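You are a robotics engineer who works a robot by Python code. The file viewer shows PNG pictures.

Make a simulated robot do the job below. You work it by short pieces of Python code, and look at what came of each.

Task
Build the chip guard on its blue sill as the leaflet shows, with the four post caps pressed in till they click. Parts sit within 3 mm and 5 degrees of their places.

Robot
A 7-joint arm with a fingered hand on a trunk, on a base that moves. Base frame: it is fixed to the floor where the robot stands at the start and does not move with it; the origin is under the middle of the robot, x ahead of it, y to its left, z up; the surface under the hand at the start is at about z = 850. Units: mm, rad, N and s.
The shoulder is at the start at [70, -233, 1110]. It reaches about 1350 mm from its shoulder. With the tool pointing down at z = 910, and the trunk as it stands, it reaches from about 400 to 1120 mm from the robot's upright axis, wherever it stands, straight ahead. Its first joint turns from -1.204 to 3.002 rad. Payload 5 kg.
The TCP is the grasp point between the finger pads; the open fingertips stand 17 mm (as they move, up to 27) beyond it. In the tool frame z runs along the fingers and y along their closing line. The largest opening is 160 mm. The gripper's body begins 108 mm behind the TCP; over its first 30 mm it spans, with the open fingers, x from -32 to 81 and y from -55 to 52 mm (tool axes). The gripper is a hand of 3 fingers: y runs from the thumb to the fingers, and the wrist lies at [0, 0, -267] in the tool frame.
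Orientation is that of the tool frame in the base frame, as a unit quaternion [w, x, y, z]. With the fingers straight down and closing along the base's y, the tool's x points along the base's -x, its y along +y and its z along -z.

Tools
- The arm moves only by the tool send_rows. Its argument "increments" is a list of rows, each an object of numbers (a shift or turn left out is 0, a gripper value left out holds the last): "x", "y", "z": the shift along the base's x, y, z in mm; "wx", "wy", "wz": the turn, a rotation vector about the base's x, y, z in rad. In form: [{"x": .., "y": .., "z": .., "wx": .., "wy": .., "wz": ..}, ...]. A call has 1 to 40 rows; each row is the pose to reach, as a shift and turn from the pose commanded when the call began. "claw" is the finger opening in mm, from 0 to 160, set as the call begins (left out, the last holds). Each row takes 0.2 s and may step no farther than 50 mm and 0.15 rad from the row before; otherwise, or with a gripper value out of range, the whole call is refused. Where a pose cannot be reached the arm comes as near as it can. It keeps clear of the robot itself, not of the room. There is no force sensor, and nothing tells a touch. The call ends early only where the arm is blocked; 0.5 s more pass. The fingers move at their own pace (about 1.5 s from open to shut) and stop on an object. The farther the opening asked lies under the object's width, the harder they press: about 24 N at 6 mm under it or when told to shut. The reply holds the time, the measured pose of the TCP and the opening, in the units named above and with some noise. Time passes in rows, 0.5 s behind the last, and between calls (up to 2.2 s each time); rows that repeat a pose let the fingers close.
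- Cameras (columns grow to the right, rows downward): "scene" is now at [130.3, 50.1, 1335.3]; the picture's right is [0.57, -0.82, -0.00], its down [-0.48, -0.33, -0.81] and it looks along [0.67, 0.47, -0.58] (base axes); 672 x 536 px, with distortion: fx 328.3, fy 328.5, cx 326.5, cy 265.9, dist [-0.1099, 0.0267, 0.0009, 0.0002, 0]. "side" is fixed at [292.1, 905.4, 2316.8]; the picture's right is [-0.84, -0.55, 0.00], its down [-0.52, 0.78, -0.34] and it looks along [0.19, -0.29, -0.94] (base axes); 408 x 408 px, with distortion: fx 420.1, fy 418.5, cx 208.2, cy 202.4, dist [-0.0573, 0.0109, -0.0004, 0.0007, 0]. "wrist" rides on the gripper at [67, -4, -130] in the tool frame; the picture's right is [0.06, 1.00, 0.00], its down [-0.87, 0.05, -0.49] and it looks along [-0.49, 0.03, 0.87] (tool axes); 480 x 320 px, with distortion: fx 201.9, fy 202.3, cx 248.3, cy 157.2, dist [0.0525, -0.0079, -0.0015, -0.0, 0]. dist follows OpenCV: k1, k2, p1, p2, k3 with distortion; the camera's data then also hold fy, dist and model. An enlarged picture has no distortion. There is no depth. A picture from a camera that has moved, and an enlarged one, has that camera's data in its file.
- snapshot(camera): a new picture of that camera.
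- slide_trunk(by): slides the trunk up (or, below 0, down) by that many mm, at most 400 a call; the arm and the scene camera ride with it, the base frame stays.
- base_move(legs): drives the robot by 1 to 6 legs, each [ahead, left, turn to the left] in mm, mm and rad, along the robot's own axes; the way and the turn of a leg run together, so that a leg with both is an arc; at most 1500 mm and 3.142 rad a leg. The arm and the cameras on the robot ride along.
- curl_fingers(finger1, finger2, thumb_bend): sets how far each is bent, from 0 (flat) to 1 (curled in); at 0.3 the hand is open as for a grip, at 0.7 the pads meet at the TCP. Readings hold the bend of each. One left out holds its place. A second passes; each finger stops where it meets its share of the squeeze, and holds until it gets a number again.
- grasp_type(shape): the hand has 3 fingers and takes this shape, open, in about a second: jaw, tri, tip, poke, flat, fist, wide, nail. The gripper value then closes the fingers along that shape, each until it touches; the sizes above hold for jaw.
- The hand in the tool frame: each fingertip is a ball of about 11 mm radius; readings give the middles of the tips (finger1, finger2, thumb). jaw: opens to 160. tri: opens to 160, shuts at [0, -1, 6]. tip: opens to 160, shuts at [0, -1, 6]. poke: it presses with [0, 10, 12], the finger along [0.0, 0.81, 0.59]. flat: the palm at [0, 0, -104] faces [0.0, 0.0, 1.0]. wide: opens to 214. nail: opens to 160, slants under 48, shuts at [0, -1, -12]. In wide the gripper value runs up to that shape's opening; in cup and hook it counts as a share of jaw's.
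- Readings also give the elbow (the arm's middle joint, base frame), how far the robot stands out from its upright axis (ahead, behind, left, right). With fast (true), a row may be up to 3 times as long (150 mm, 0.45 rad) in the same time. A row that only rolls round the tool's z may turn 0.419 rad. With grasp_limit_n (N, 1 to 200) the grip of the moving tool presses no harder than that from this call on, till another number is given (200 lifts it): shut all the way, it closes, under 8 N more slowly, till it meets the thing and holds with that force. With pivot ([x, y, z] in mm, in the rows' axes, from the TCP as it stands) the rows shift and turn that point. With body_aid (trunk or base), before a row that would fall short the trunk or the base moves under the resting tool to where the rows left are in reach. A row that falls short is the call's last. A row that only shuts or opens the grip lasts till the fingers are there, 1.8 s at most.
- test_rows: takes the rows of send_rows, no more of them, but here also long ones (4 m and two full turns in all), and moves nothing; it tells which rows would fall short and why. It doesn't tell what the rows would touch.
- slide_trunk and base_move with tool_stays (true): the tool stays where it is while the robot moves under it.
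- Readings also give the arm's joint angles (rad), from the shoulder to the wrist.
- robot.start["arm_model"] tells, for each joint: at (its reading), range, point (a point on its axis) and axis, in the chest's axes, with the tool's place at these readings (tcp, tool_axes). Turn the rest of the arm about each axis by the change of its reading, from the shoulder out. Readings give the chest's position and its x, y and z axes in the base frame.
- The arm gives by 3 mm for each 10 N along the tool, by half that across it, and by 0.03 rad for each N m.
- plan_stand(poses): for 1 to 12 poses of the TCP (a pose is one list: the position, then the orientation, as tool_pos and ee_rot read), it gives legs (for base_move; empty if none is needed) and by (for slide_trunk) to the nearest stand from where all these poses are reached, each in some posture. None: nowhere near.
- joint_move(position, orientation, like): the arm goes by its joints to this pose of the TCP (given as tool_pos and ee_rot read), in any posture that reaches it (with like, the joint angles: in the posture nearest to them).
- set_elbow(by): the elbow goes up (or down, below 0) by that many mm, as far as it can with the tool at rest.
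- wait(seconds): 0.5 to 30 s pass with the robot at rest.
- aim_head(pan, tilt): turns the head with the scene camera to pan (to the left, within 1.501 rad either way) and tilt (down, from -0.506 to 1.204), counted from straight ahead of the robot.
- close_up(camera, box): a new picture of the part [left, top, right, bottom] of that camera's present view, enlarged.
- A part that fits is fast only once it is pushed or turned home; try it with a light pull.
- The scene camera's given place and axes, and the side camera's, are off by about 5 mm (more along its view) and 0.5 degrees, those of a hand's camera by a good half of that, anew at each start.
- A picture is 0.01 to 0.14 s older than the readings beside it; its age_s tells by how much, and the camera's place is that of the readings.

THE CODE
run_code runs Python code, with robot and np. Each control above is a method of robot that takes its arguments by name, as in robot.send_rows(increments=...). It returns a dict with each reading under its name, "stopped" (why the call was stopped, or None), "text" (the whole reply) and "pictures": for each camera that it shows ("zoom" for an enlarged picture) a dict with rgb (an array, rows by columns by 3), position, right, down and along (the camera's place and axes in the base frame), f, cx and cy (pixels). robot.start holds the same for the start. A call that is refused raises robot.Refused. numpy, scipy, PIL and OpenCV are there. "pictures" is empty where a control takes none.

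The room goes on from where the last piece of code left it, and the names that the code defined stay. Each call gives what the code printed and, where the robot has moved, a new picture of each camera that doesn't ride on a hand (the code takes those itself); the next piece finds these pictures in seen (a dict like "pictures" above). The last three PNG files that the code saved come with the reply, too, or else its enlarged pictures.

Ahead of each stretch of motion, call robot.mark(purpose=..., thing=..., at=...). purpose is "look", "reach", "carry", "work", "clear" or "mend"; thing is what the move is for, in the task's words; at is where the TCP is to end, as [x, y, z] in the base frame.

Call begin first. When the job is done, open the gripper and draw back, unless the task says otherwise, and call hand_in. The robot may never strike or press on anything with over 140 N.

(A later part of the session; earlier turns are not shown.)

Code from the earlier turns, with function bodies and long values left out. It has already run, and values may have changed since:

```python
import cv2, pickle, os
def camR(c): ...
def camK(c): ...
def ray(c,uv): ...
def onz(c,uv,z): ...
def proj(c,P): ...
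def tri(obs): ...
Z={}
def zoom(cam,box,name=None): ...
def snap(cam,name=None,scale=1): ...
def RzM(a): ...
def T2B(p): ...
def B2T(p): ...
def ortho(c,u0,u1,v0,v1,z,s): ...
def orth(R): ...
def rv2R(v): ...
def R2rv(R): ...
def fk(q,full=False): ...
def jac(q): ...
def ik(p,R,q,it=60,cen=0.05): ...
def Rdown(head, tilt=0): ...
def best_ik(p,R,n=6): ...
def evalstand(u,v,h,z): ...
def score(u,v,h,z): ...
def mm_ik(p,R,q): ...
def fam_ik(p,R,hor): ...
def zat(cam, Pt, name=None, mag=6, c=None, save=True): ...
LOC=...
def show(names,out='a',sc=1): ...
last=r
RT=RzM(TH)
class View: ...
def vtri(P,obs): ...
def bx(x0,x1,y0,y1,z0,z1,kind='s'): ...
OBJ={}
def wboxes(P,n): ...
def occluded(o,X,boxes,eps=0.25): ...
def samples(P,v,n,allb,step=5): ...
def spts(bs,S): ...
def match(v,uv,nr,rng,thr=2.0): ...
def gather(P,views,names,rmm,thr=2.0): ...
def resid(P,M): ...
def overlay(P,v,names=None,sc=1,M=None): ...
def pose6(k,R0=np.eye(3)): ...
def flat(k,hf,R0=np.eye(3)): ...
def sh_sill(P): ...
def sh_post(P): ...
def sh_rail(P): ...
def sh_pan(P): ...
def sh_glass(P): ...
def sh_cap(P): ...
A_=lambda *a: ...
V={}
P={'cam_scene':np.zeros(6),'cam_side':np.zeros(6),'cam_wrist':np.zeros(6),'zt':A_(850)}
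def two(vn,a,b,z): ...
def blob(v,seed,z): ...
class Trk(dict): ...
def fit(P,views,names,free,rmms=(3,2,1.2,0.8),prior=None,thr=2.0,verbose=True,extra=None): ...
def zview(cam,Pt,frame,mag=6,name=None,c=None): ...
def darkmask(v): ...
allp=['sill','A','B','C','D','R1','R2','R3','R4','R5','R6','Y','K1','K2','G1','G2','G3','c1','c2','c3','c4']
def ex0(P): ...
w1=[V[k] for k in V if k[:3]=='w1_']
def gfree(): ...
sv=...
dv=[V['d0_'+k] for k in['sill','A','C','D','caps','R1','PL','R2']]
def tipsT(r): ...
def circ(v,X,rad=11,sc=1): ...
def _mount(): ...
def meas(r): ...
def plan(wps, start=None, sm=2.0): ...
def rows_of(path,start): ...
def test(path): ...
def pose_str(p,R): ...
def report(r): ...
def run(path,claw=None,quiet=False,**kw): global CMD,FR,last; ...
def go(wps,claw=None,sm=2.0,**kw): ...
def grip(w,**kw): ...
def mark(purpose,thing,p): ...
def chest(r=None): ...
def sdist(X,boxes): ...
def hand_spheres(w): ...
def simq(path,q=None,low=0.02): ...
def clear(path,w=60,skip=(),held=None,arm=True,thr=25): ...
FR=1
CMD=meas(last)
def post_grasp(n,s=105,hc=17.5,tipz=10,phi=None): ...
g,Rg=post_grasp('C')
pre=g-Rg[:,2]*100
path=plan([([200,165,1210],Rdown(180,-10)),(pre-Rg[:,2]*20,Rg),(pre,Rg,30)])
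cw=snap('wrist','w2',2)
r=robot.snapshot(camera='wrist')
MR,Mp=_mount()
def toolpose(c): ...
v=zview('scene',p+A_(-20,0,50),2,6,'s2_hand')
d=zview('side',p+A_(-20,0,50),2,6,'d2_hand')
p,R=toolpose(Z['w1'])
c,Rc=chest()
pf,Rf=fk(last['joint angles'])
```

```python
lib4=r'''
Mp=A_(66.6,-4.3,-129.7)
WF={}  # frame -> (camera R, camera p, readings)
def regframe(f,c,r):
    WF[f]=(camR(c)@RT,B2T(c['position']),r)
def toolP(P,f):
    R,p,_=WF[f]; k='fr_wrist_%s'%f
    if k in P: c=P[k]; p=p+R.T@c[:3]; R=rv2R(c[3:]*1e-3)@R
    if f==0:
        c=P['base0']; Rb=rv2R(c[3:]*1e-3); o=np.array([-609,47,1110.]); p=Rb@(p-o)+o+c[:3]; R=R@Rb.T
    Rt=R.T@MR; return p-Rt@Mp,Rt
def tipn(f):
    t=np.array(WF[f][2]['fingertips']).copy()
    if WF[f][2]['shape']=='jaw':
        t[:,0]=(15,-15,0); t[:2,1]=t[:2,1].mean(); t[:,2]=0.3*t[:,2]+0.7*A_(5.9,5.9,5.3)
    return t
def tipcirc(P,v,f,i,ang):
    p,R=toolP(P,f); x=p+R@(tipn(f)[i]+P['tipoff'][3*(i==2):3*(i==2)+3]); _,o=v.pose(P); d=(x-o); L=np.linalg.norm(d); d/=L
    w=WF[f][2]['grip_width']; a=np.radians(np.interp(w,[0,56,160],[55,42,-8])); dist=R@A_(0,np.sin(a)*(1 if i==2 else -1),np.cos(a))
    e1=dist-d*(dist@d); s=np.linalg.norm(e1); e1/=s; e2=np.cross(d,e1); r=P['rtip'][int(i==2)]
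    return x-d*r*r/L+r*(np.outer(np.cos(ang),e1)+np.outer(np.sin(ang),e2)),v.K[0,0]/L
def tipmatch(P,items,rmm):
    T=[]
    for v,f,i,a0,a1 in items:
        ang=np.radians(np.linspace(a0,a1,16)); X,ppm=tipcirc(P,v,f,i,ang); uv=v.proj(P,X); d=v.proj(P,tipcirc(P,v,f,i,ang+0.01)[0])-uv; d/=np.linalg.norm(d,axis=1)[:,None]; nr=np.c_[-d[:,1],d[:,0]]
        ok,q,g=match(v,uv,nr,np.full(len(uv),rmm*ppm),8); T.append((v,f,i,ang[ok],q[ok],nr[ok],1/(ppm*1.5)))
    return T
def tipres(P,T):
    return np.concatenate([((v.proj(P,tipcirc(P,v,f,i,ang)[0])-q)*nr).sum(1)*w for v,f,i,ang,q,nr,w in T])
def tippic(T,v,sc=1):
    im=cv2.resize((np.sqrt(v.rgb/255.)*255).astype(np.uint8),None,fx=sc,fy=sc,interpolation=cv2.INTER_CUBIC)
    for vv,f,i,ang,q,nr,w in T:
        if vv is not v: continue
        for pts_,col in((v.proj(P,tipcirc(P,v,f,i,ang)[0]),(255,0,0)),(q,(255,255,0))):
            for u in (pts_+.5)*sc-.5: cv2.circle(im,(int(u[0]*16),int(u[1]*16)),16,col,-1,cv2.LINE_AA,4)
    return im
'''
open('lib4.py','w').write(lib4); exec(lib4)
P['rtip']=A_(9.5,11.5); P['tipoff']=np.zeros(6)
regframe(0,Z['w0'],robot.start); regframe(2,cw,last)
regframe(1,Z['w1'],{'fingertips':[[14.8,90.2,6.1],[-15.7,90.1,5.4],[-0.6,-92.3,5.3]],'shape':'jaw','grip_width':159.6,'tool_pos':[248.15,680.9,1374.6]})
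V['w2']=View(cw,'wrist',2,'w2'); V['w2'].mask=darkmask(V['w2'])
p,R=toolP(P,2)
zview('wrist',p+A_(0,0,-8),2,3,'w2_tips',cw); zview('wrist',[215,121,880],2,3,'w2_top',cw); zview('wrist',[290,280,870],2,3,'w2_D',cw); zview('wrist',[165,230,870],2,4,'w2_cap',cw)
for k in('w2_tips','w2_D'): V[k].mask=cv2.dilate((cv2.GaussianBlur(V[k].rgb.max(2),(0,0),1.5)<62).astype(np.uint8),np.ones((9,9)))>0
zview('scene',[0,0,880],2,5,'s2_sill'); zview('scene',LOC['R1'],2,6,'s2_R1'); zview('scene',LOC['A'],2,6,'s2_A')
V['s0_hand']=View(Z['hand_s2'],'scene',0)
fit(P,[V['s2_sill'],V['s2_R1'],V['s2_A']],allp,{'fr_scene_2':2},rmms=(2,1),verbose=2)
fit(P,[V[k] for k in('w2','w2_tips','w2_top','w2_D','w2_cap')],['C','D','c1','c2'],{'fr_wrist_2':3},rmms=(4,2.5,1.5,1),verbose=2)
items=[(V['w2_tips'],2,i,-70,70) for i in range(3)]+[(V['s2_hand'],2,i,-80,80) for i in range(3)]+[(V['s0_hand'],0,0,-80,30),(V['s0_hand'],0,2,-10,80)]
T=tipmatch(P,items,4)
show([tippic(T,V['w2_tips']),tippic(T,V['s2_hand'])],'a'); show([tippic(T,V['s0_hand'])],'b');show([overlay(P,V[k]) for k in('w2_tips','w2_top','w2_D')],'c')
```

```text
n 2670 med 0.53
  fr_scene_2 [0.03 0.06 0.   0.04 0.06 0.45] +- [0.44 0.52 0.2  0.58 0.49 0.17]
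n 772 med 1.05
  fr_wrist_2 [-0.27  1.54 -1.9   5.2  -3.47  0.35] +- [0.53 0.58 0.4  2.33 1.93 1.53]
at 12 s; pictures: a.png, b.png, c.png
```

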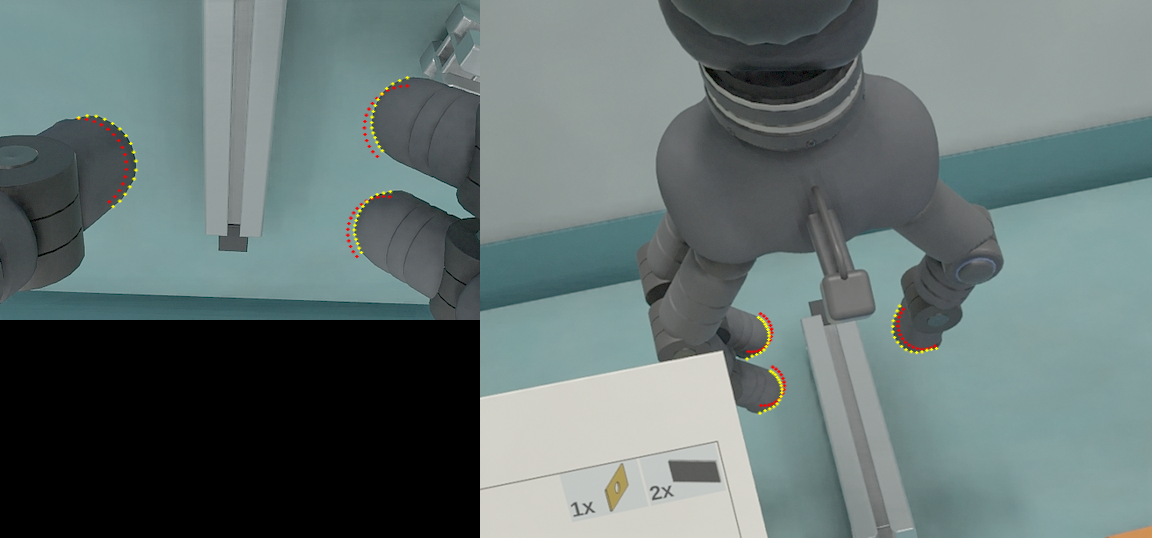

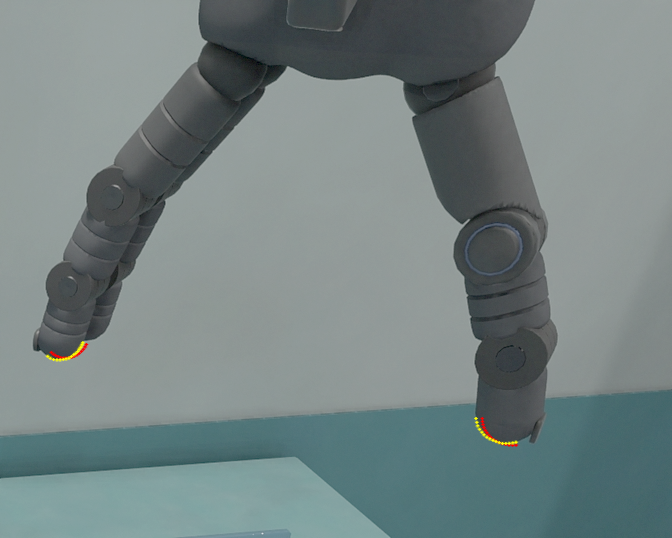

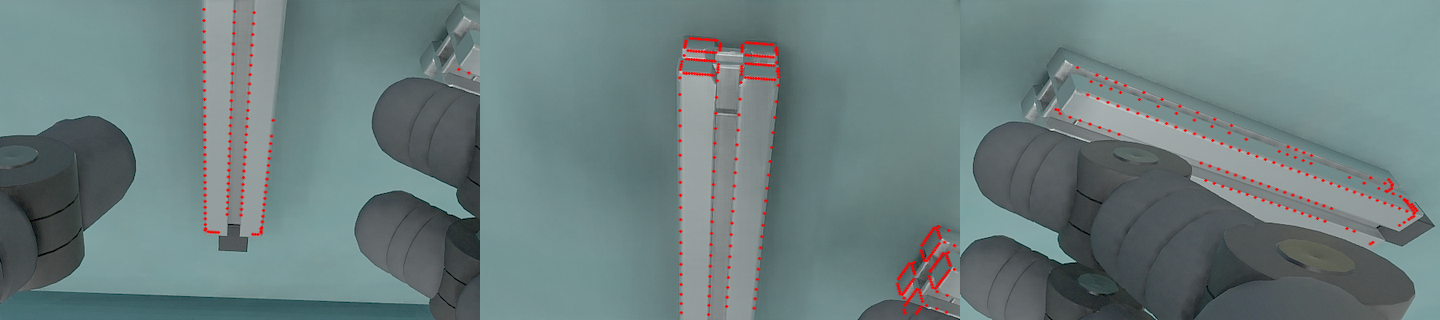

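```python
def darkmask(v,k=None):
    a=cv2.GaussianBlur(v.rgb,(0,0),1.2).astype(int); m=((a.max(2)<75)&(a[...,1]-a[...,0]<9)).astype(np.uint8)
    k=k or int(max(5,v.K[0,0]/40)); m=cv2.morphologyEx(m,cv2.MORPH_OPEN,cv2.getStructuringElement(cv2.MORPH_ELLIPSE,(k,k)))
    n,lab,st,_=cv2.connectedComponentsWithStats(m); ids=(set(lab[-1,:])|set(lab[:,0])|set(lab[:,-1]))-{0}
    return cv2.dilate(np.isin(lab,list(ids)).astype(np.uint8),np.ones((9,9)))>0
for k in('w2','w2_tips','w2_D'): V[k].mask=darkmask(V[k])
w2=[V[k] for k in('w2','w2_tips','w2_top','w2_D','w2_cap')]
s2=[V['s2_sill'],V['s2_R1'],V['s2_A']]
WN=[.8,.8,.8,1.5,1.5,1.5]; SN=[.9,.9,.7,1,1,1]
def tcpres(P,fs): return np.concatenate([(toolP(P,f)[0]-B2T(WF[f][2]['tool_pos']))/0.8 for f in fs])
f=gfree(); f.update(fr_wrist_0=WN,fr_wrist_1=WN,fr_wrist_2=WN,fr_scene_0=SN,fr_scene_1=SN,fr_scene_2=SN,rtip=1,tipoff=[0.2,0.7,0.7,0.2,0.7,0.7])
pri={'dsill':A_(75,75,19,8.5,32,104,118,6,15),'tipoff':np.zeros(6)}
fit(P,sv+dv+w1+[V['w0']]+w2+s2,allp,f,rmms=(1.5,1.0),prior=pri,verbose=2,extra=lambda P:np.r_[tipres(P,T),tcpres(P,[1,2])])
show([tippic(T,V['w2_tips']),tippic(T,V['s2_hand'])],'a');show([overlay(P,V[k]) for k in('w2_tips','w2_top','w2_D')],'c')
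print(toolP(P,2)[0],CMD[0])
```

```text
n 23718 med 0.52
  sill [-3.24 -4.88  0.77] +- [0.78 0.68 0.1 ]
  A [ -97.56 -343.5   -89.17] +- [1.17 0.76 0.1 ]
  B [  26.89 -430.16  -89.34] +- [1.29 0.73 0.11]
  C [374.58 118.   179.47] +- [0.75 0.84 0.1 ]
  D [ 321.48  375.08 -107.51] +- [0.77 0.8  0.11]
  R1 [-149.34  222.79   91.04] +- [0.7  0.77 0.11]
  R2 [-105.91 -220.49   87.49] +- [1.01 0.75 0.12]
  R3 [  16.78 -224.82   86.42] +- [1.01 0.7  0.12]
  R4 [-148.53 -398.99   90.84] +- [1.24 0.8  0.11]
  R5 [160.78 -35.51  90.82] +- [0.82 0.7  0.12]
  R6 [216.17 423.53  90.53] +- [0.77 0.76 0.15]
  Y [  89.51 -233.52   90.7 ] +- [1.02 0.69 0.12]
  K1 [ 149.49 -232.76   90.65] +- [1.02 0.71 0.13]
  K2 [  91.57 -393.41   90.76] +- [1.24 0.72 0.15]
  G1 [ 209.51 -232.     90.76] +- [1.02 0.73 0.13]
  G2 [ 151.52 -392.72   90.81] +- [1.24 0.74 0.17]
  G3 [ 211.55 -391.97   90.82] +- [1.24 0.76 0.18]
  c1 [154.28 214.52   1.  ] +- [0.7  0.69 0.47]
  c2 [154.63 269.45   1.62] +- [0.7  0.7  0.71]
  c3 [152.91 324.46   0.71] +- [0.72 0.71 0.78]
  c4 [152.26 379.32   0.63] +- [0.75 0.71 0.79]
  dsill [ 75.01  74.99  18.81   8.38  32.57 104.03 117.5    6.21  14.74] +- [0.02 0.02 0.03 0.06 0.1  0.08 0.07 0.12 0.03]
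  dpost [ 14.59   3.55   7.   182.79   8.04  23.38] +- [0.02 0.03 0.18 0.05 0.14]
  drail [58.7   9.78  7.38 67.11  2.14 -7.48  7.9 ] +- [0.06 0.03 0.04 0.08 0.06 0.19 0.11]
  dpan [67.18  2.14 69.04] +- [0.09 0.04 0.18]
  dglass [67.27  2.33 79.05] +- [0.11 0.05 0.19]
  hrack [5.02] +- [0.19]
  htray [14.17] +- [0.25]
  dcap [14.84  9.81] +- [0.05 0.26]
  zt [851.45] +- [0.83]
  base0 [-0.08  0.45  0.24  0.13 -0.16  0.64] +- [0.78 0.82 0.53 0.59 0.58 0.9 ]
  cam_scene [ 5.91  2.92 -0.92 -1.6  -1.31 -0.51] +- [1.24 0.89 1.02 0.8  1.41 1.27]
  cam_side [-4.32 -4.43  1.22  1.4  -4.55  6.37] +- [1.79 1.42 0.97 0.81 1.2  1.62]
  cam_wrist [ 1.96 -0.67  0.57  1.39 -0.26 -2.92] +- [0.6  0.46 0.84 1.36 1.38 1.6 ]
  fr_wrist_0 [ 0.37 -0.05 -0.51 -0.34 -0.51 -0.08] +- [0.7  0.7  0.62 1.36 1.22 1.15]
  fr_wrist_1 [ 0.16 -0.52  0.23 -1.4   0.78  0.32] +- [0.46 0.5  0.47 1.21 1.08 1.01]
  fr_wrist_2 [-0.09  0.72 -0.59  2.   -0.3  -0.25] +- [0.47 0.47 0.45 1.26 1.18 1.09]
  fr_scene_0 [ 0.51  0.09  0.07  0.07 -0.12 -0.28] +- [0.74 0.69 0.59 0.73 0.79 0.77]
  fr_scene_1 [-0.23  0.01 -0.11 -0.12  0.02  0.06] +- [0.62 0.62 0.47 0.67 0.68 0.64]
  fr_scene_2 [-0.08  0.    0.03  0.03  0.08  0.21] +- [0.63 0.64 0.47 0.7  0.69 0.64]
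  rtip [10.19 11.68] +- [0.36 0.44]
  tipoff [ 0.03  0.09  0.27 -0.01  0.03 -0.35] +- [0.19 0.56 0.58 0.19 0.56 0.59]
[230.18 123.75 975.85] [231.8  122.17 972.89]
at 12 s; pictures: a.png, c.png
```

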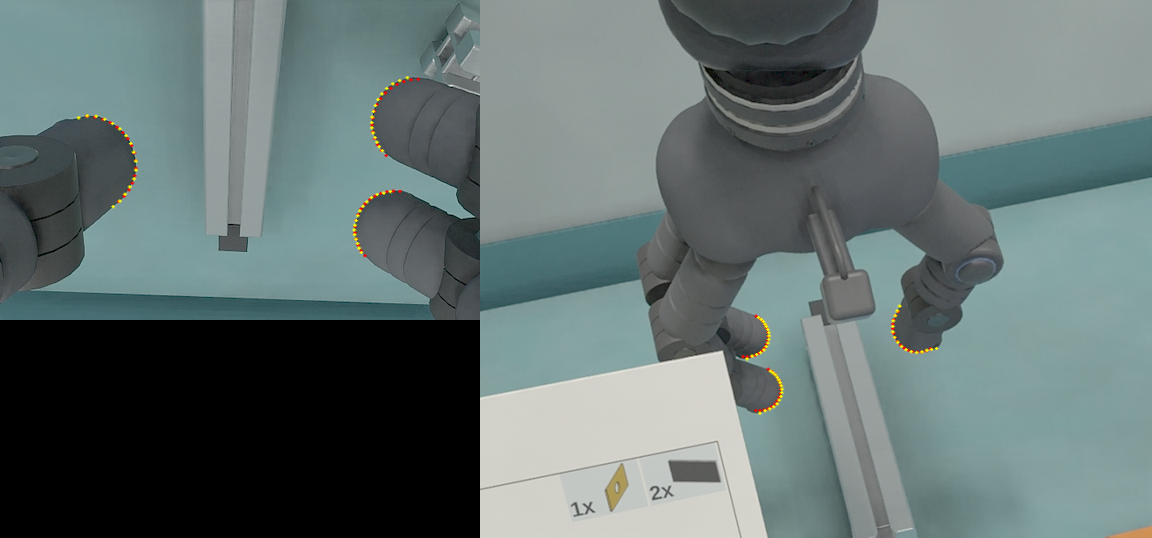

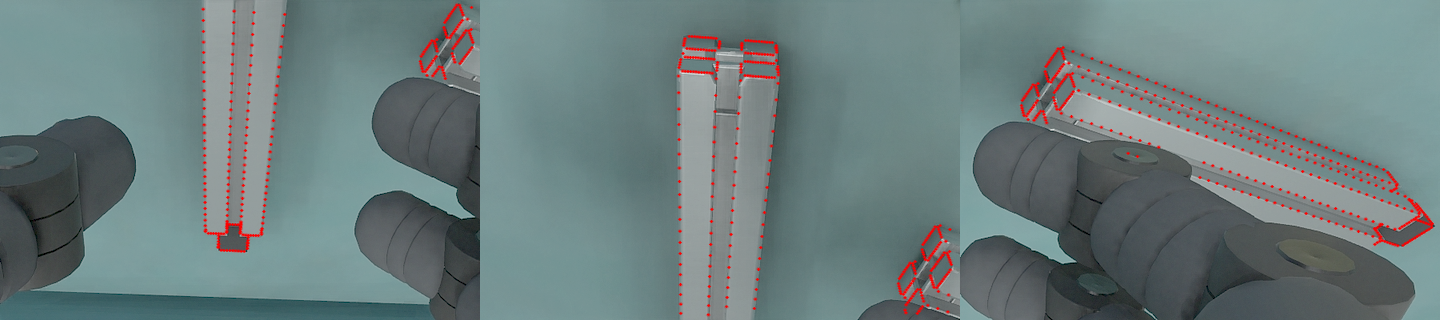

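```python
p,R=toolP(P,2)
for nm,a,b in(('thumb mid',(495,268),(172,343)),('thumb dist',(457,316),(328,279))):
    x,e=vtri(P,[(V['s2_hand'],a),(V['w2'],np.array(b)/2-.25)]); print(nm,R.T@(x-p),e)
def ontool(v,f,uv,x):
    p,R=toolP(P,f); o,d=v.ray(P,uv); o=R.T@(o-p); d=d@R; return o+d*((x-o[0])/d[:,0])[:,None]
print('finger',ontool(V['w2'],2,np.array([(807,317),(682,252),(878,340)])/2,29))
print('open',ontool(V['w1'],1,np.array([(855,332),(795,263),(936,358)])/2,29), ontool(V['w1'],1,np.array([(152,350),(192,277),(66,385)])/2,16))
print('camera box',ontool(V['s2_hand'],2,[(341,271),(392,268),(347,319),(394,311)],81))
OFF=toolP(P,2)[0]-CMD[0]
g,Rg=post_grasp('C',hc=18.5,tipz=5.8); print(g)
mark('reach','post',g)
r=go([(g-OFF-Rg[:,2]*30,Rg,35),(g-OFF,Rg,15)])
cw=snap('wrist','w3',2); print(toolpose(cw)[0]-g, meas(r)[0]-g)
```

```text
thumb mid [ 15.05 -66.68 -57.11] [0.67 0.67]
thumb dist [ 15.6  -47.45 -24.28] [1.08 1.08]
finger [[ 29.    62.93 -56.11]
 [ 29.    52.04 -20.66]
 [ 29.    70.54 -63.89]]
open [[ 29.    68.4  -61.32]
 [ 29.    80.33 -25.26]
 [ 29.    76.02 -69.06]] [[ 16.   -67.94 -60.14]
 [ 16.   -81.35 -26.78]
 [ 16.   -73.89 -71.22]]
camera box [[  81.      3.98 -176.62]
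 [  81.    -14.66 -172.29]
 [  81.      4.98 -143.91]
 [  81.    -13.18 -143.07]]
[267.6  118.99 875.4 ]
t=13.6 TCP [268.6 118.3 874.1] meas-cmd [-0.6  0.8  1.7] rot(deg) [0.27 0.12 0.29] w 55.4 stopped: None
   q [1.758, 0.407, -2.136, 1.634, -0.962, -0.194, 1.255] elbow [ -23. -218. 1419.] chest z 1340.2 tips [[14.1, 37.9, 5.2], [-15.7, 38.2, 6.0], [0.1, -40.3, 5.3]]
[ 1.34  0.2  -0.5 ] [ 1.05 -0.74 -1.3 ]
at 14 s; pictures: scene, side, w3.png
```

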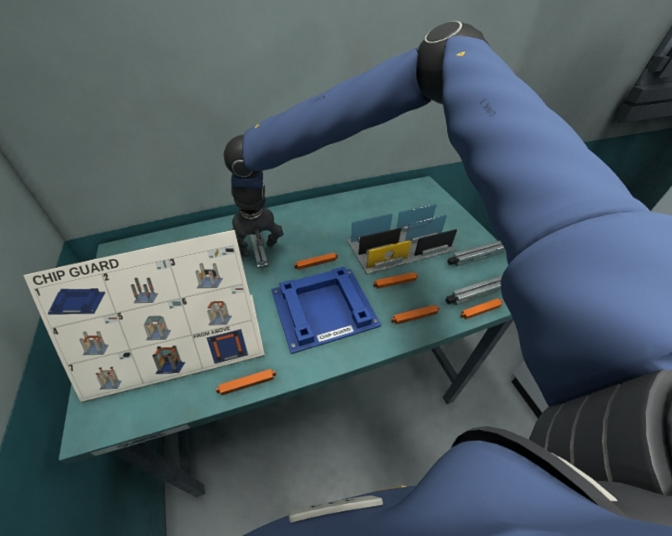

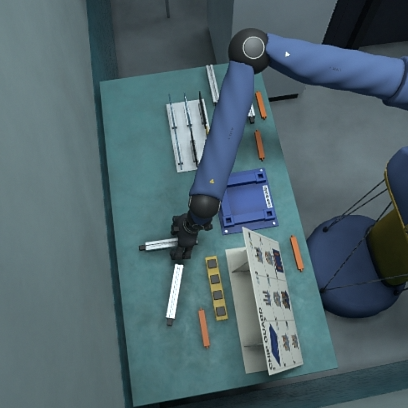

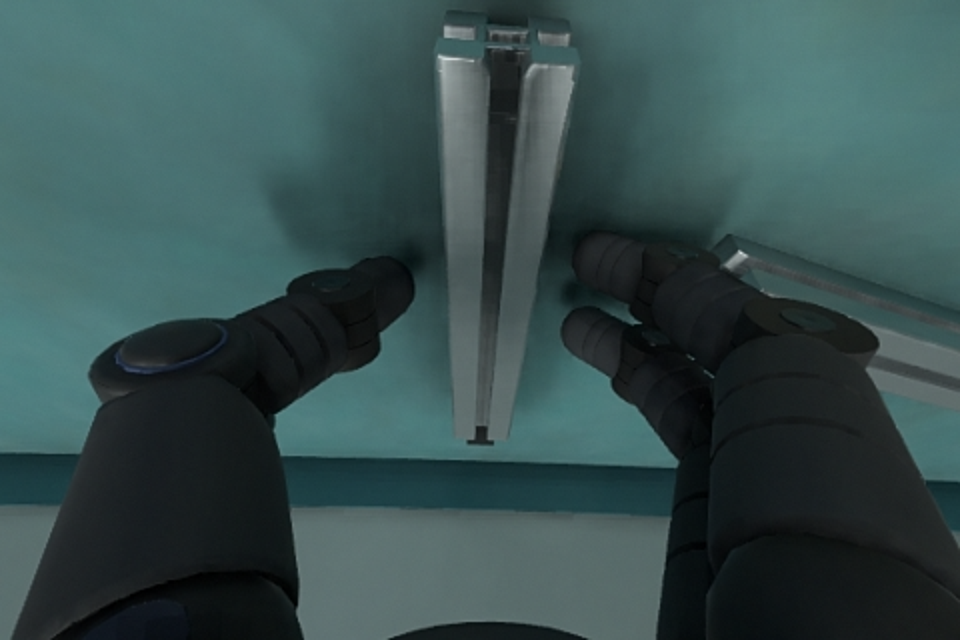

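```python
def hand_spheres(w):
    L=[]
    for x,sg,r in((15,1,10.2),(-15,1,10.2),(0,-1,12)):
        tip=A_(x,sg*(w/2+r),5.8); dj=A_(x,sg*np.interp(w,[0,56,160],[30,50,81]),np.interp(w,[0,56,160],[-18,-22,-26])); mj=A_(x,sg*np.interp(w,[0,56,160],[57,66,68]),np.interp(w,[0,56,160],[-52,-57,-61])); base=A_(x,sg*38,-108)
        for t in np.linspace(0,1,4): L+=[np.r_[tip+(dj-tip)*t,r+3*(t==1)],np.r_[dj+(mj-dj)*t,r+2+3*(t==1)],np.r_[mj+(base-mj)*t,r+4]]
    for y in(-22,0,22): L.append(A_(0,y,-138,35))
    for z in(-180,-210): L.append(A_(0,0,z,36))
    L+=[A_(0,0,-240,45),A_(0,0,-267,52),A_(70,-4,-136,15),A_(76,-4,-150,15),A_(45,-4,-160,12)]
    return np.array(L)
regframe(3,cw,last); V['w3']=View(cw,'wrist',3,'w3'); V['w3'].mask=darkmask(V['w3'])
r=grip(0)
cw=snap('wrist','w4',2); regframe(4,cw,last)
```

```text
t=15.3 TCP [268.5 118.5 874.5] meas-cmd [-0.7  1.1  2.1] rot(deg) [0.19 0.15 0.16] w 28.8 stopped: None
   q [1.758, 0.407, -2.136, 1.634, -0.962, -0.192, 1.255] elbow [ -23. -218. 1419.] chest z 1340.2 tips [[14.8, 23.7, 7.0], [-14.8, 25.7, 6.1], [0.2, -25.5, 4.5]]
at 15 s; pictures: scene, side, w4.png
```

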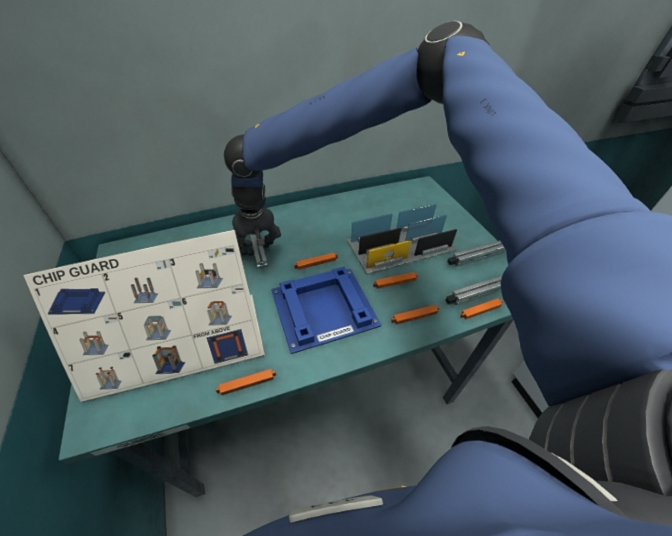

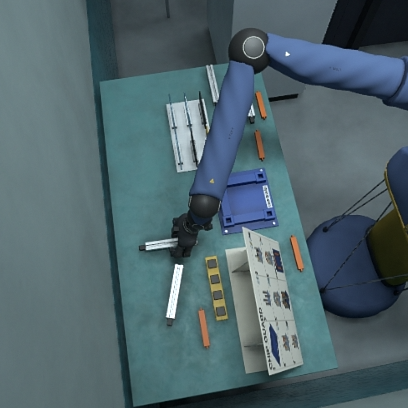

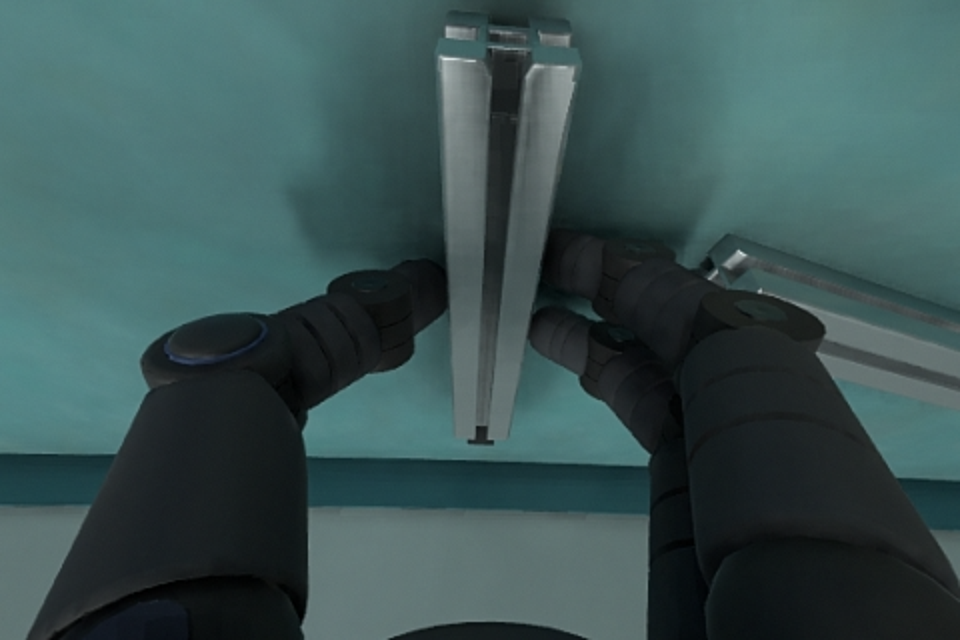

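```python
lib5=r'''
def sock(k):
    R,t=OBJ['sill'][1](P); su={'F':-1,'B':1}[k[0]]; sv_={'L':1,'R':-1}[k[1]]
    return R@A_(75*su,75*sv_,P['dsill'][4])+t
HELD={}
def attach(n,f):
    R,t=OBJ[n][1](P); p,Rt=toolP(P,f); HELD.clear(); HELD.update(n=n,R=Rt.T@R,t=Rt.T@(t-p),f=f); P['ih']=np.zeros(6)
    OBJ[n]=(OBJ[n][0],heldpose)
def inhand(P):
    c=P['ih']; D=rv2R(np.radians(c[3:])); o=A_(0,0,5.8)
    return D@HELD['R'],D@(HELD['t']-o)+o+c[:3]
def heldpose(P):
    p,Rt=toolP(P,HELD['f']); R,t=inhand(P); return Rt@R,Rt@t+p
def tool_for(Ro,to):
    R,t=inhand(P); Rt=Ro@R.T; return to-Rt@t,Rt
def held_spheres():
    R,t=inhand(P); L=[]
    for c,h,k in OBJ[HELD['n']][0](P):
        r=h.min(); g=[np.linspace(-max(a-r,0),max(a-r,0),max(1,int(np.ceil((a-r)/7))+1 if a-r>0.5 else 1)) for a in h]
        X=np.array(np.meshgrid(*g)).reshape(3,-1).T+c; L.append(np.c_[X@R.T+t,np.full(len(X),r)])
    return np.concatenate(L)
def setworld(n,R,t):
    P['w'+n]=np.r_[t,0,0,0.]; R0=R.copy()
    OBJ[n]=(OBJ[n][0],lambda P:(rv2R(np.radians(P['w'+n][3:]))@R0,P['w'+n][:3].copy()))
def newframe(name=None):
    global cw
    cw=snap('wrist',name,2); regframe(FR,cw,last)
    if HELD: HELD['f']=FR
    v=View(cw,'wrist',FR,'w%d'%FR); v.mask=darkmask(v); V[v.name]=v
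    return v
def qtrace(path):
    return np.array([np.r_[q,ps[3],e] for q,e,ps in simq(path)])
'''
open('lib5.py','w').write(lib5); exec(lib5)
print(FR)
P['Cflat']=P['C'].copy()
fit(P,[V['w3']],['C','D'],{'fr_wrist_3':WN},rmms=(2,1),verbose=2)
P['fr_wrist_4']=np.zeros(6); V['w4']=View(cw,'wrist',4,'w4'); V['w4'].mask=darkmask(V['w4'])
fit(P,[V['w4']],['C','D'],{'fr_wrist_4':WN},rmms=(2,1),verbose=2)
attach('C',4); print(inhand(P))
YAW=P['sill'][2]
def post_target(k,dz):
    # of the four equal turns of the post take the one with the fingers pointing left
    best=None
    for j in range(4):
        p,R=tool_for(RzM(np.radians(P['sill'][2]+90*j)),sock(k)+A_(0,0,dz))
        if best is None or R[1,2]>best[1][1,2]: best=(p,R)
    return best
ph,Rh=post_target('BL',24+15); print(ph,Rh)
def mid(Ra,Rb,t): return rv2R(R2rv(Rb@Ra.T)*t)@Ra
p0,R0=CMD
path=plan([(p0+A_(0,0,45),R0,25),([215,95,1030],mid(R0,Rh,0.4)),(ph+A_(15,0,35),Rh),(ph,Rh,15)])
print(clear(path,30,skip=('C',),held=held_spheres(),thr=60)); print(qtrace(path)[::2]); print(test(path))
```

```text
4
n 297 med 0.54
  fr_wrist_3 [ 0.54  0.67 -0.33  0.51  0.2  -0.94] +- [0.22 0.33 0.45 1.42 1.31 1.2 ]
n 310 med 0.58
  fr_wrist_4 [ 0.21  0.44 -0.17  0.46  0.24 -0.72] +- [0.22 0.32 0.43 1.41 1.3  1.19]
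(array([[ 0.34,  0.  ,  0.94],
       [-0.  , -1.  ,  0.01],
       [ 0.94, -0.01, -0.34]]), array([-95.87,  -1.17,  45.29]))
[  71.48   61.33 1028.6 ] [[-0.01  1.   -0.01]
 [ 0.34  0.01  0.94]
 [ 0.94  0.01 -0.34]]
22 rows; near: {('hand', 'D'): (31.3, 0), ('hand', 'table'): (6.7, 0), ('held', 'table'): (3.0, 0), ('held', 'sill'): (15.6, 21)}
   sim q [ 1.23  1.15 -1.5   1.93 -0.44  0.62  2.57] elbow [-282. -533. 1254.] maxerr 0.000
[[   1.76    0.41   -2.14    1.63   -0.96   -0.19    1.25  -19.76 -218.91 1417.82    0.  ]
 [   1.8     0.43   -2.11    1.65   -1.     -0.13    1.28  -27.61 -230.81 1440.27    0.  ]
 [   1.81    0.5    -2.03    1.63   -1.03    0.06    1.38  -43.15 -267.44 1445.37    0.  ]
 [   1.81    0.58   -1.96    1.62   -1.05    0.24    1.5   -61.02 -306.14 1440.89    0.  ]
 [   1.79    0.66   -1.88    1.61   -1.05    0.4     1.63  -81.36 -345.26 1427.61    0.  ]
 [   1.72    0.76   -1.8     1.64   -1.01    0.51    1.79 -107.37 -388.97 1396.52    0.  ]
 [   1.63    0.87   -1.71    1.7    -0.92    0.58    1.98 -141.93 -432.97 1358.5     0.  ]
 [   1.52    0.97   -1.62    1.77   -0.8     0.63    2.2  -185.51 -474.01 1319.26    0.  ]
 [   1.38    1.08   -1.53    1.85   -0.62    0.65    2.44 -236.67 -509.73 1284.15    0.  ]
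 [   1.27    1.15   -1.48    1.92   -0.47    0.63    2.6  -275.77 -530.9  1263.02    0.  ]
 [   1.24    1.15   -1.49    1.92   -0.45    0.62    2.58 -281.4  -532.78 1255.54    0.  ]]
every row is in reach
at 15 s; pictures: scene, side
```

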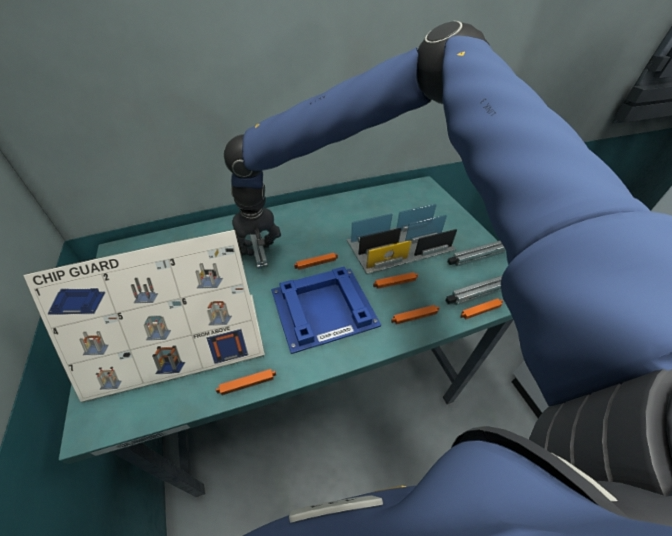

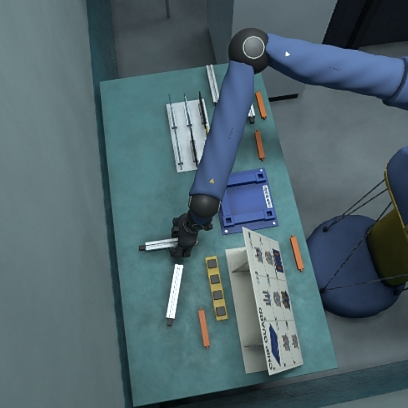

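```python
mark('carry','post',post_target('BL',0)[0])
r=go([(p0+A_(0,0,45),R0,20)])
v=newframe('w')
IH=[2,2,2,3,3,3]
fit(P,[v],['C'],{'ih':IH},rmms=(3,1.5,1),prior={'ih':np.zeros(6)})
show([overlay(P,v,sc=2)],'w')
```

```text
t=16.7 TCP [268.  119.4 919.2] meas-cmd [-1.3  2.   1.8] rot(deg) [0.06 0.2  0.25] w 26.1 stopped: None
   q [1.803, 0.422, -2.103, 1.662, -1.016, -0.162, 1.267] elbow [ -27. -224. 1441.] chest z 1340.5 tips [[14.7, 22.5, 5.9], [-14.9, 23.3, 6.2], [0.3, -23.9, 3.2]]
n 168 med 0.48
  ih [ 0.24  0.69  0.96  1.13 -0.25 -0.04] +- [0.31 0.38 1.12 2.08 0.88 0.74]
at 17 s; pictures: scene, side, w.png
```

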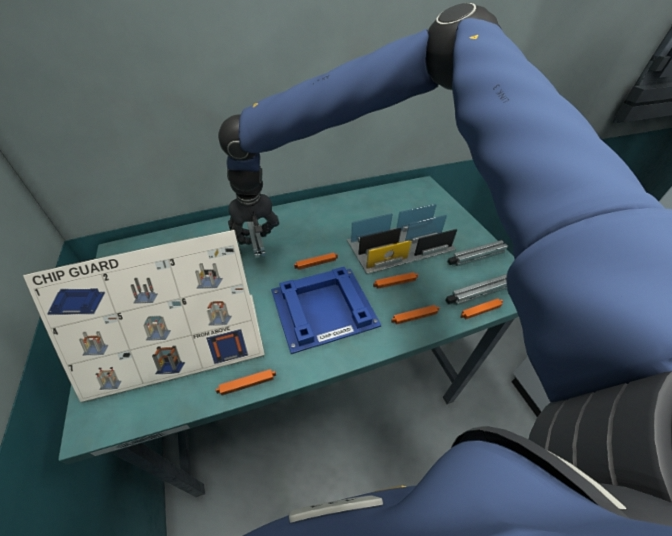

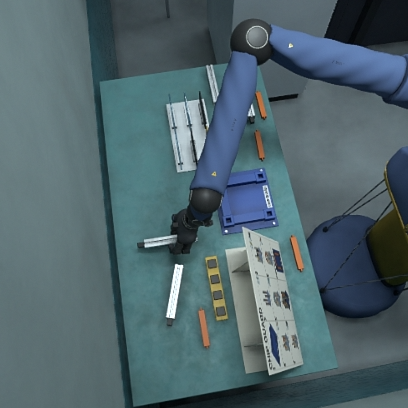

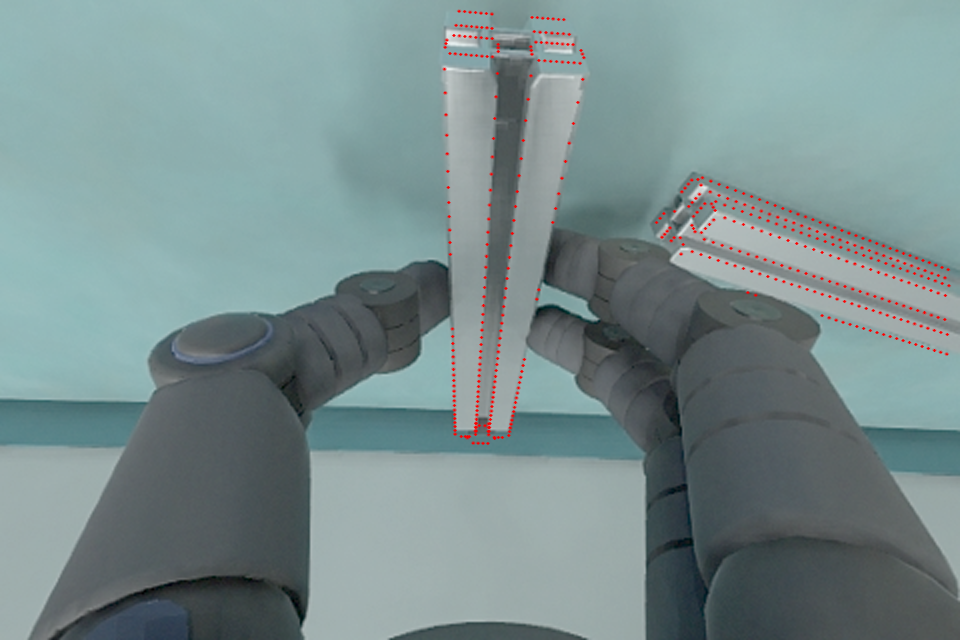

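```python
p,R=toolP(P,FR); Ro,to=heldpose(P)
vs=[zview('scene',to+Ro@A_(0,0,90),FR,6),zview('side',to+Ro@A_(0,0,90),FR,6),zview('wrist',to+Ro@A_(0,0,165),FR,2.5,c=cw),zview('wrist',to+Ro@A_(0,0,40),FR,3,c=cw)]
for x in vs: x.mask=darkmask(x)
def cost(views,names,rmm=1.2):
    allb=[b for n in OBJ for b in wboxes(P,n)]; tot=0;n_=0
    for v_ in views:
        for n in names:
            s=samples(P,v_,n,allb)
            if s is None: continue
            S,uv,nr,ppm=s; ok,q,g=match(v_,uv,nr,np.maximum(rmm*ppm,1.5)); d=np.abs(((q-uv)*nr).sum(1))/np.hypot(0.7,0.35*ppm)
            tot+=(ok*np.minimum(g/10,1)*np.exp(-0.5*d*d)).sum(); n_+=len(ok)
    return tot/max(n_,1)
for a in(-8,-6,-4,-2,2,4,6):
    P['ih']=A_(0,0.7,0,0,a,0); fit(P,[v]+vs,['C'],{'ih':IH},rmms=(2,1.2,0.8),verbose=False); print(a,P['ih'],round(cost([v]+vs,['C']),3))
show([overlay(P,x) for x in vs[:2]],'a')
```

```text
-8 [-0.71  0.66  2.47  1.17 -7.95 -0.04] 0.396
-6 [-1.05  0.66  0.85  1.6  -5.74 -0.17] 0.404
-4 [ 0.18  0.62  0.19  1.82 -2.92 -0.17] 0.435
-2 [ 0.57  0.69  1.27  1.75 -2.01 -0.3 ] 0.452
2 [-0.23  0.73 -0.14  1.27  2.73 -0.18] 0.556
4 [ 0.19  0.73 -0.77  1.38  3.66 -0.19] 0.55
6 [ 0.24  0.69 -0.66  1.59  3.95 -0.3 ] 0.534
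at 17 s; pictures: a.png
```

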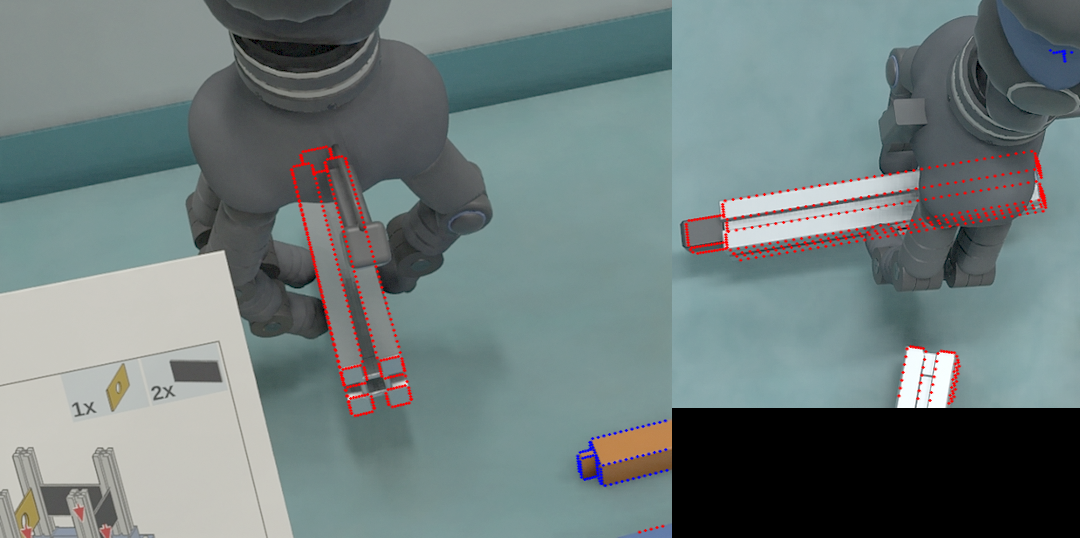

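```python
lib6=r'''
_samples=samples if '_samples' not in globals() else _samples
def dense_hand(w):
    L=[]
    for x,sg,r in((15,1,10.2),(-15,1,10.2),(0,-1,12)):
        tip=A_(x,sg*(w/2+r),5.8); dj=A_(x,sg*np.interp(w,[0,56,160],[30,50,81]),np.interp(w,[0,56,160],[-18,-22,-26])); mj=A_(x,sg*np.interp(w,[0,56,160],[57,66,68]),np.interp(w,[0,56,160],[-52,-57,-61])); base=A_(x,sg*38,-108)
        for t in np.linspace(0,1,7): L+=[np.r_[tip+(dj-tip)*t,r+1+5*(t==1)],np.r_[dj+(mj-dj)*t,r+3+5*(t==1)],np.r_[mj+(base-mj)*t,r+5]]
    big=[A_(0,y,-138,37) for y in(-22,0,22)]+[A_(0,0,z,38) for z in(-180,-210)]+[A_(0,0,-240,47),A_(0,0,-267,54),A_(70,-4,-134,17),A_(76,-4,-150,17),A_(60,-4,-165,12),A_(45,-4,-160,12)]
    return np.array(L),np.array(big)
def samples(P,v,n,allb,step=5):
    s=_samples(P,v,n,allb,step)
    if s is None or v.frame not in WF or (v.cam=='side' and v.frame==0): return s
    f,b=dense_hand(WF[v.frame][2]['grip_width']); H=f if v.cam=='wrist' else np.r_[f,b]
    p,R=toolP(P,v.frame); o=v.pose(P)[1]; X=spts(wboxes(P,n),s[0]); D=X-o; L=np.linalg.norm(D,axis=1); D/=L[:,None]
    C=H[:,:3]@R.T+p-o; t=D@C.T; d2=(C*C).sum(1)[None]-t*t
    ok=~((d2<H[:,3]**2)&(t>0)&(t<L[:,None]+3)).any(1)
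    if not ok.any(): return None
    return tuple(a[ok] for a in s)
def newframe(name=None):
    global cw
    cw=snap('wrist',name,2); regframe(FR,cw,last)
    if HELD: HELD['f']=FR
    v=View(cw,'wrist',FR,'w%d'%FR); V[v.name]=v
    return v
'''
open('lib6.py','w').write(lib6); exec(lib6)
P['ih']=A_(0,0.7,-0.4,1.3,1.5,-0.2)
ph,Rh=post_target('BL',24+15); p0,R0=CMD; OFF=A_(-0.8,1.2,1.8)
path=plan([([215,95,1030],mid(R0,Rh,0.4),35,0.11),(ph-OFF+A_(15,0,35),Rh,35,0.11),(ph-OFF,Rh,15)])
print(clear(path,30,skip=('C',),held=held_spheres(),thr=60))
r=run(path)
v=newframe('w'); Ro,to=heldpose(P)
vs=[zview('scene',to+Ro@A_(0,0,60),FR,6),zview('side',to+Ro@A_(0,0,60),FR,6),zview('wrist',to+Ro@A_(0,0,165),FR,2.5,c=cw),zview('wrist',to+Ro@A_(0,0,-10),FR,3,c=cw)]
show([overlay(P,x) for x in vs[:2]],'a');show([overlay(P,x) for x in vs[2:]],'b')
```

```text
24 rows; near: {('hand', 'D'): (56.2, 0), ('hand', 'table'): (49.6, 0), ('held', 'table'): (41.6, 0), ('held', 'sill'): (13.8, 23)}
   sim q [ 1.24  1.16 -1.5   1.94 -0.45  0.58  2.58] elbow [-284. -536. 1257.] maxerr 0.000
t=21.8 TCP [  70.4   59.8 1027.8] meas-cmd [-1.  -0.8  1. ] rot(deg) [-0.04 -0.2  -0.12] w 26.2 stopped: None
   q [1.234, 1.157, -1.489, 1.957, -0.459, 0.56, 2.58] elbow [-290. -533. 1262.] chest z 1341.8 tips [[14.7, 22.5, 5.9], [-14.9, 23.3, 6.2], [0.3, -23.9, 3.2]]
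at 22 s; pictures: scene, side, w.png, a.png, b.png
```

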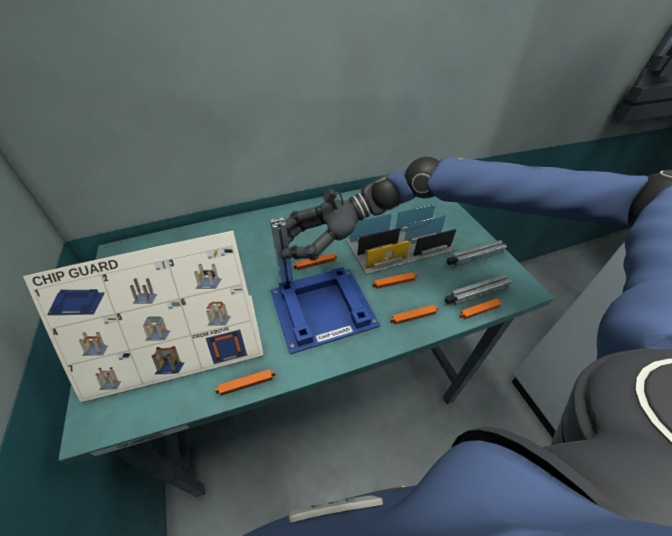

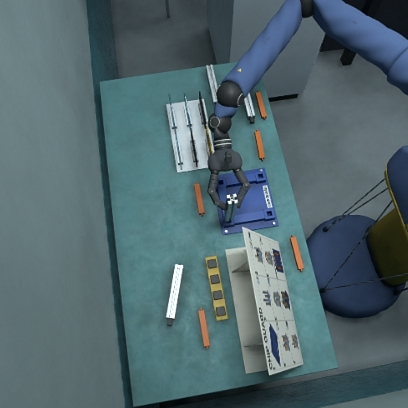

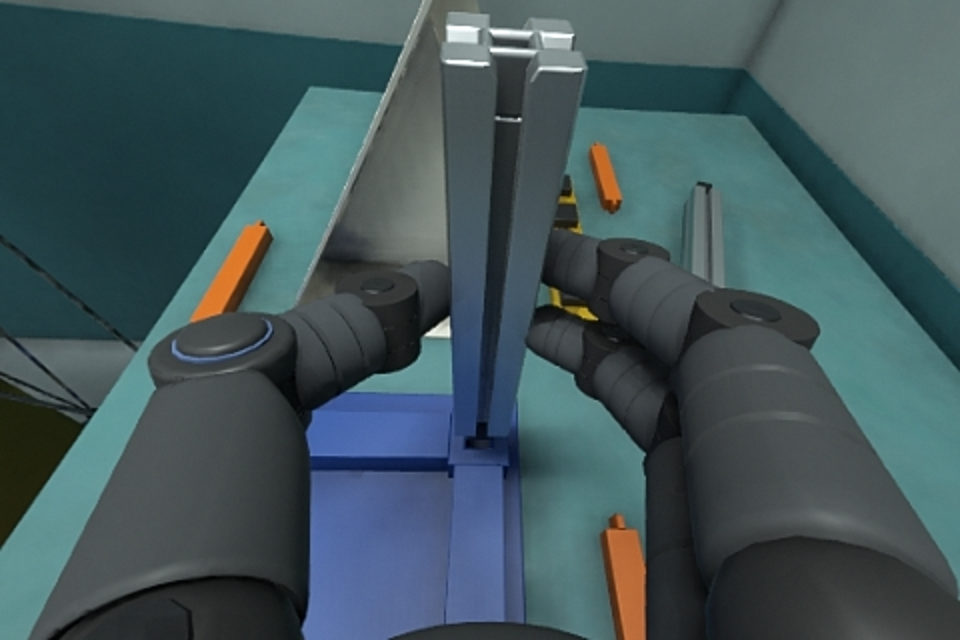

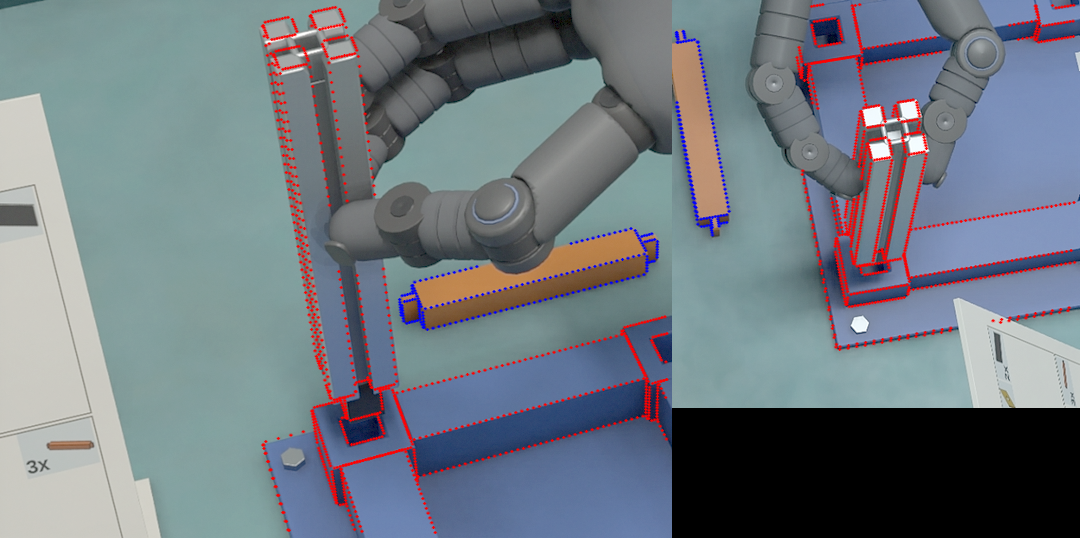

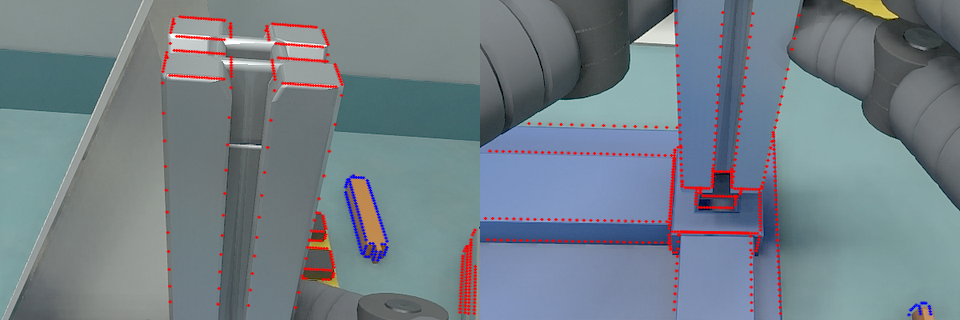

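```python
f6=FR
vs+= [v,zview('wrist',[0,75,884],FR,3,c=cw),zview('wrist',LOC['R1'],FR,4,c=cw),zview('wrist',LOC['R6'],FR,4,c=cw),zview('wrist',[160,0,860],FR,3,c=cw),zview('scene',[-20,0,880],FR,5),zview('scene',LOC['A'],FR,6)]
for x in vs: x.only=['C','sill','R1','R5','R6','A','B','R4','D']
def fk_(k): return 'fr_%s_%d'%(k,FR)
fit(P,vs,allp,{'ih':IH,fk_('wrist'):[2,2,2,4,4,4],fk_('scene'):SN},rmms=(2.5,1.5,1,0.8),verbose=2,extra=lambda P:tcpres(P,[FR]))
def perr(k):
    Ro,to=heldpose(P); s=sock(k); Rs=RzM(np.radians(P['sill'][2])); j=np.round((np.degrees(np.arctan2(Ro[1,0],Ro[0,0]))-P['sill'][2])/90)
    print('shoulder-socket',to-s,'tip',to+Ro@A_(0,0,-24)-s,'rot',np.degrees(R2rv(Ro@(Rs@RzM(j*np.pi/2)).T)))
perr('BL'); print(toolP(P,FR)[0]-CMD[0])
show([overlay(P,x) for x in vs[:2]],'a');show([overlay(P,x) for x in vs[2:4]],'b')
```

```text
n 6112 med 0.63
  ih [-0.31  0.24 -0.34  2.75  0.9  -0.64] +- [0.07 0.06 0.13 0.22 0.06 0.09]
  fr_wrist_6 [-0.04  0.32  0.42 -4.1   1.86 -2.44] +- [0.14 0.23 0.12 0.67 0.35 0.45]
  fr_scene_6 [ 0.07  0.01 -0.03 -0.16  0.29 -0.09] +- [0.41 0.41 0.21 0.46 0.45 0.15]
shoulder-socket [-0.   -1.35 37.27] tip [-0.02 -1.55 13.27] rot [-0.48  0.04  1.46]
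[-0.18  0.79  0.4 ]
at 22 s; pictures: a.png, b.png
```

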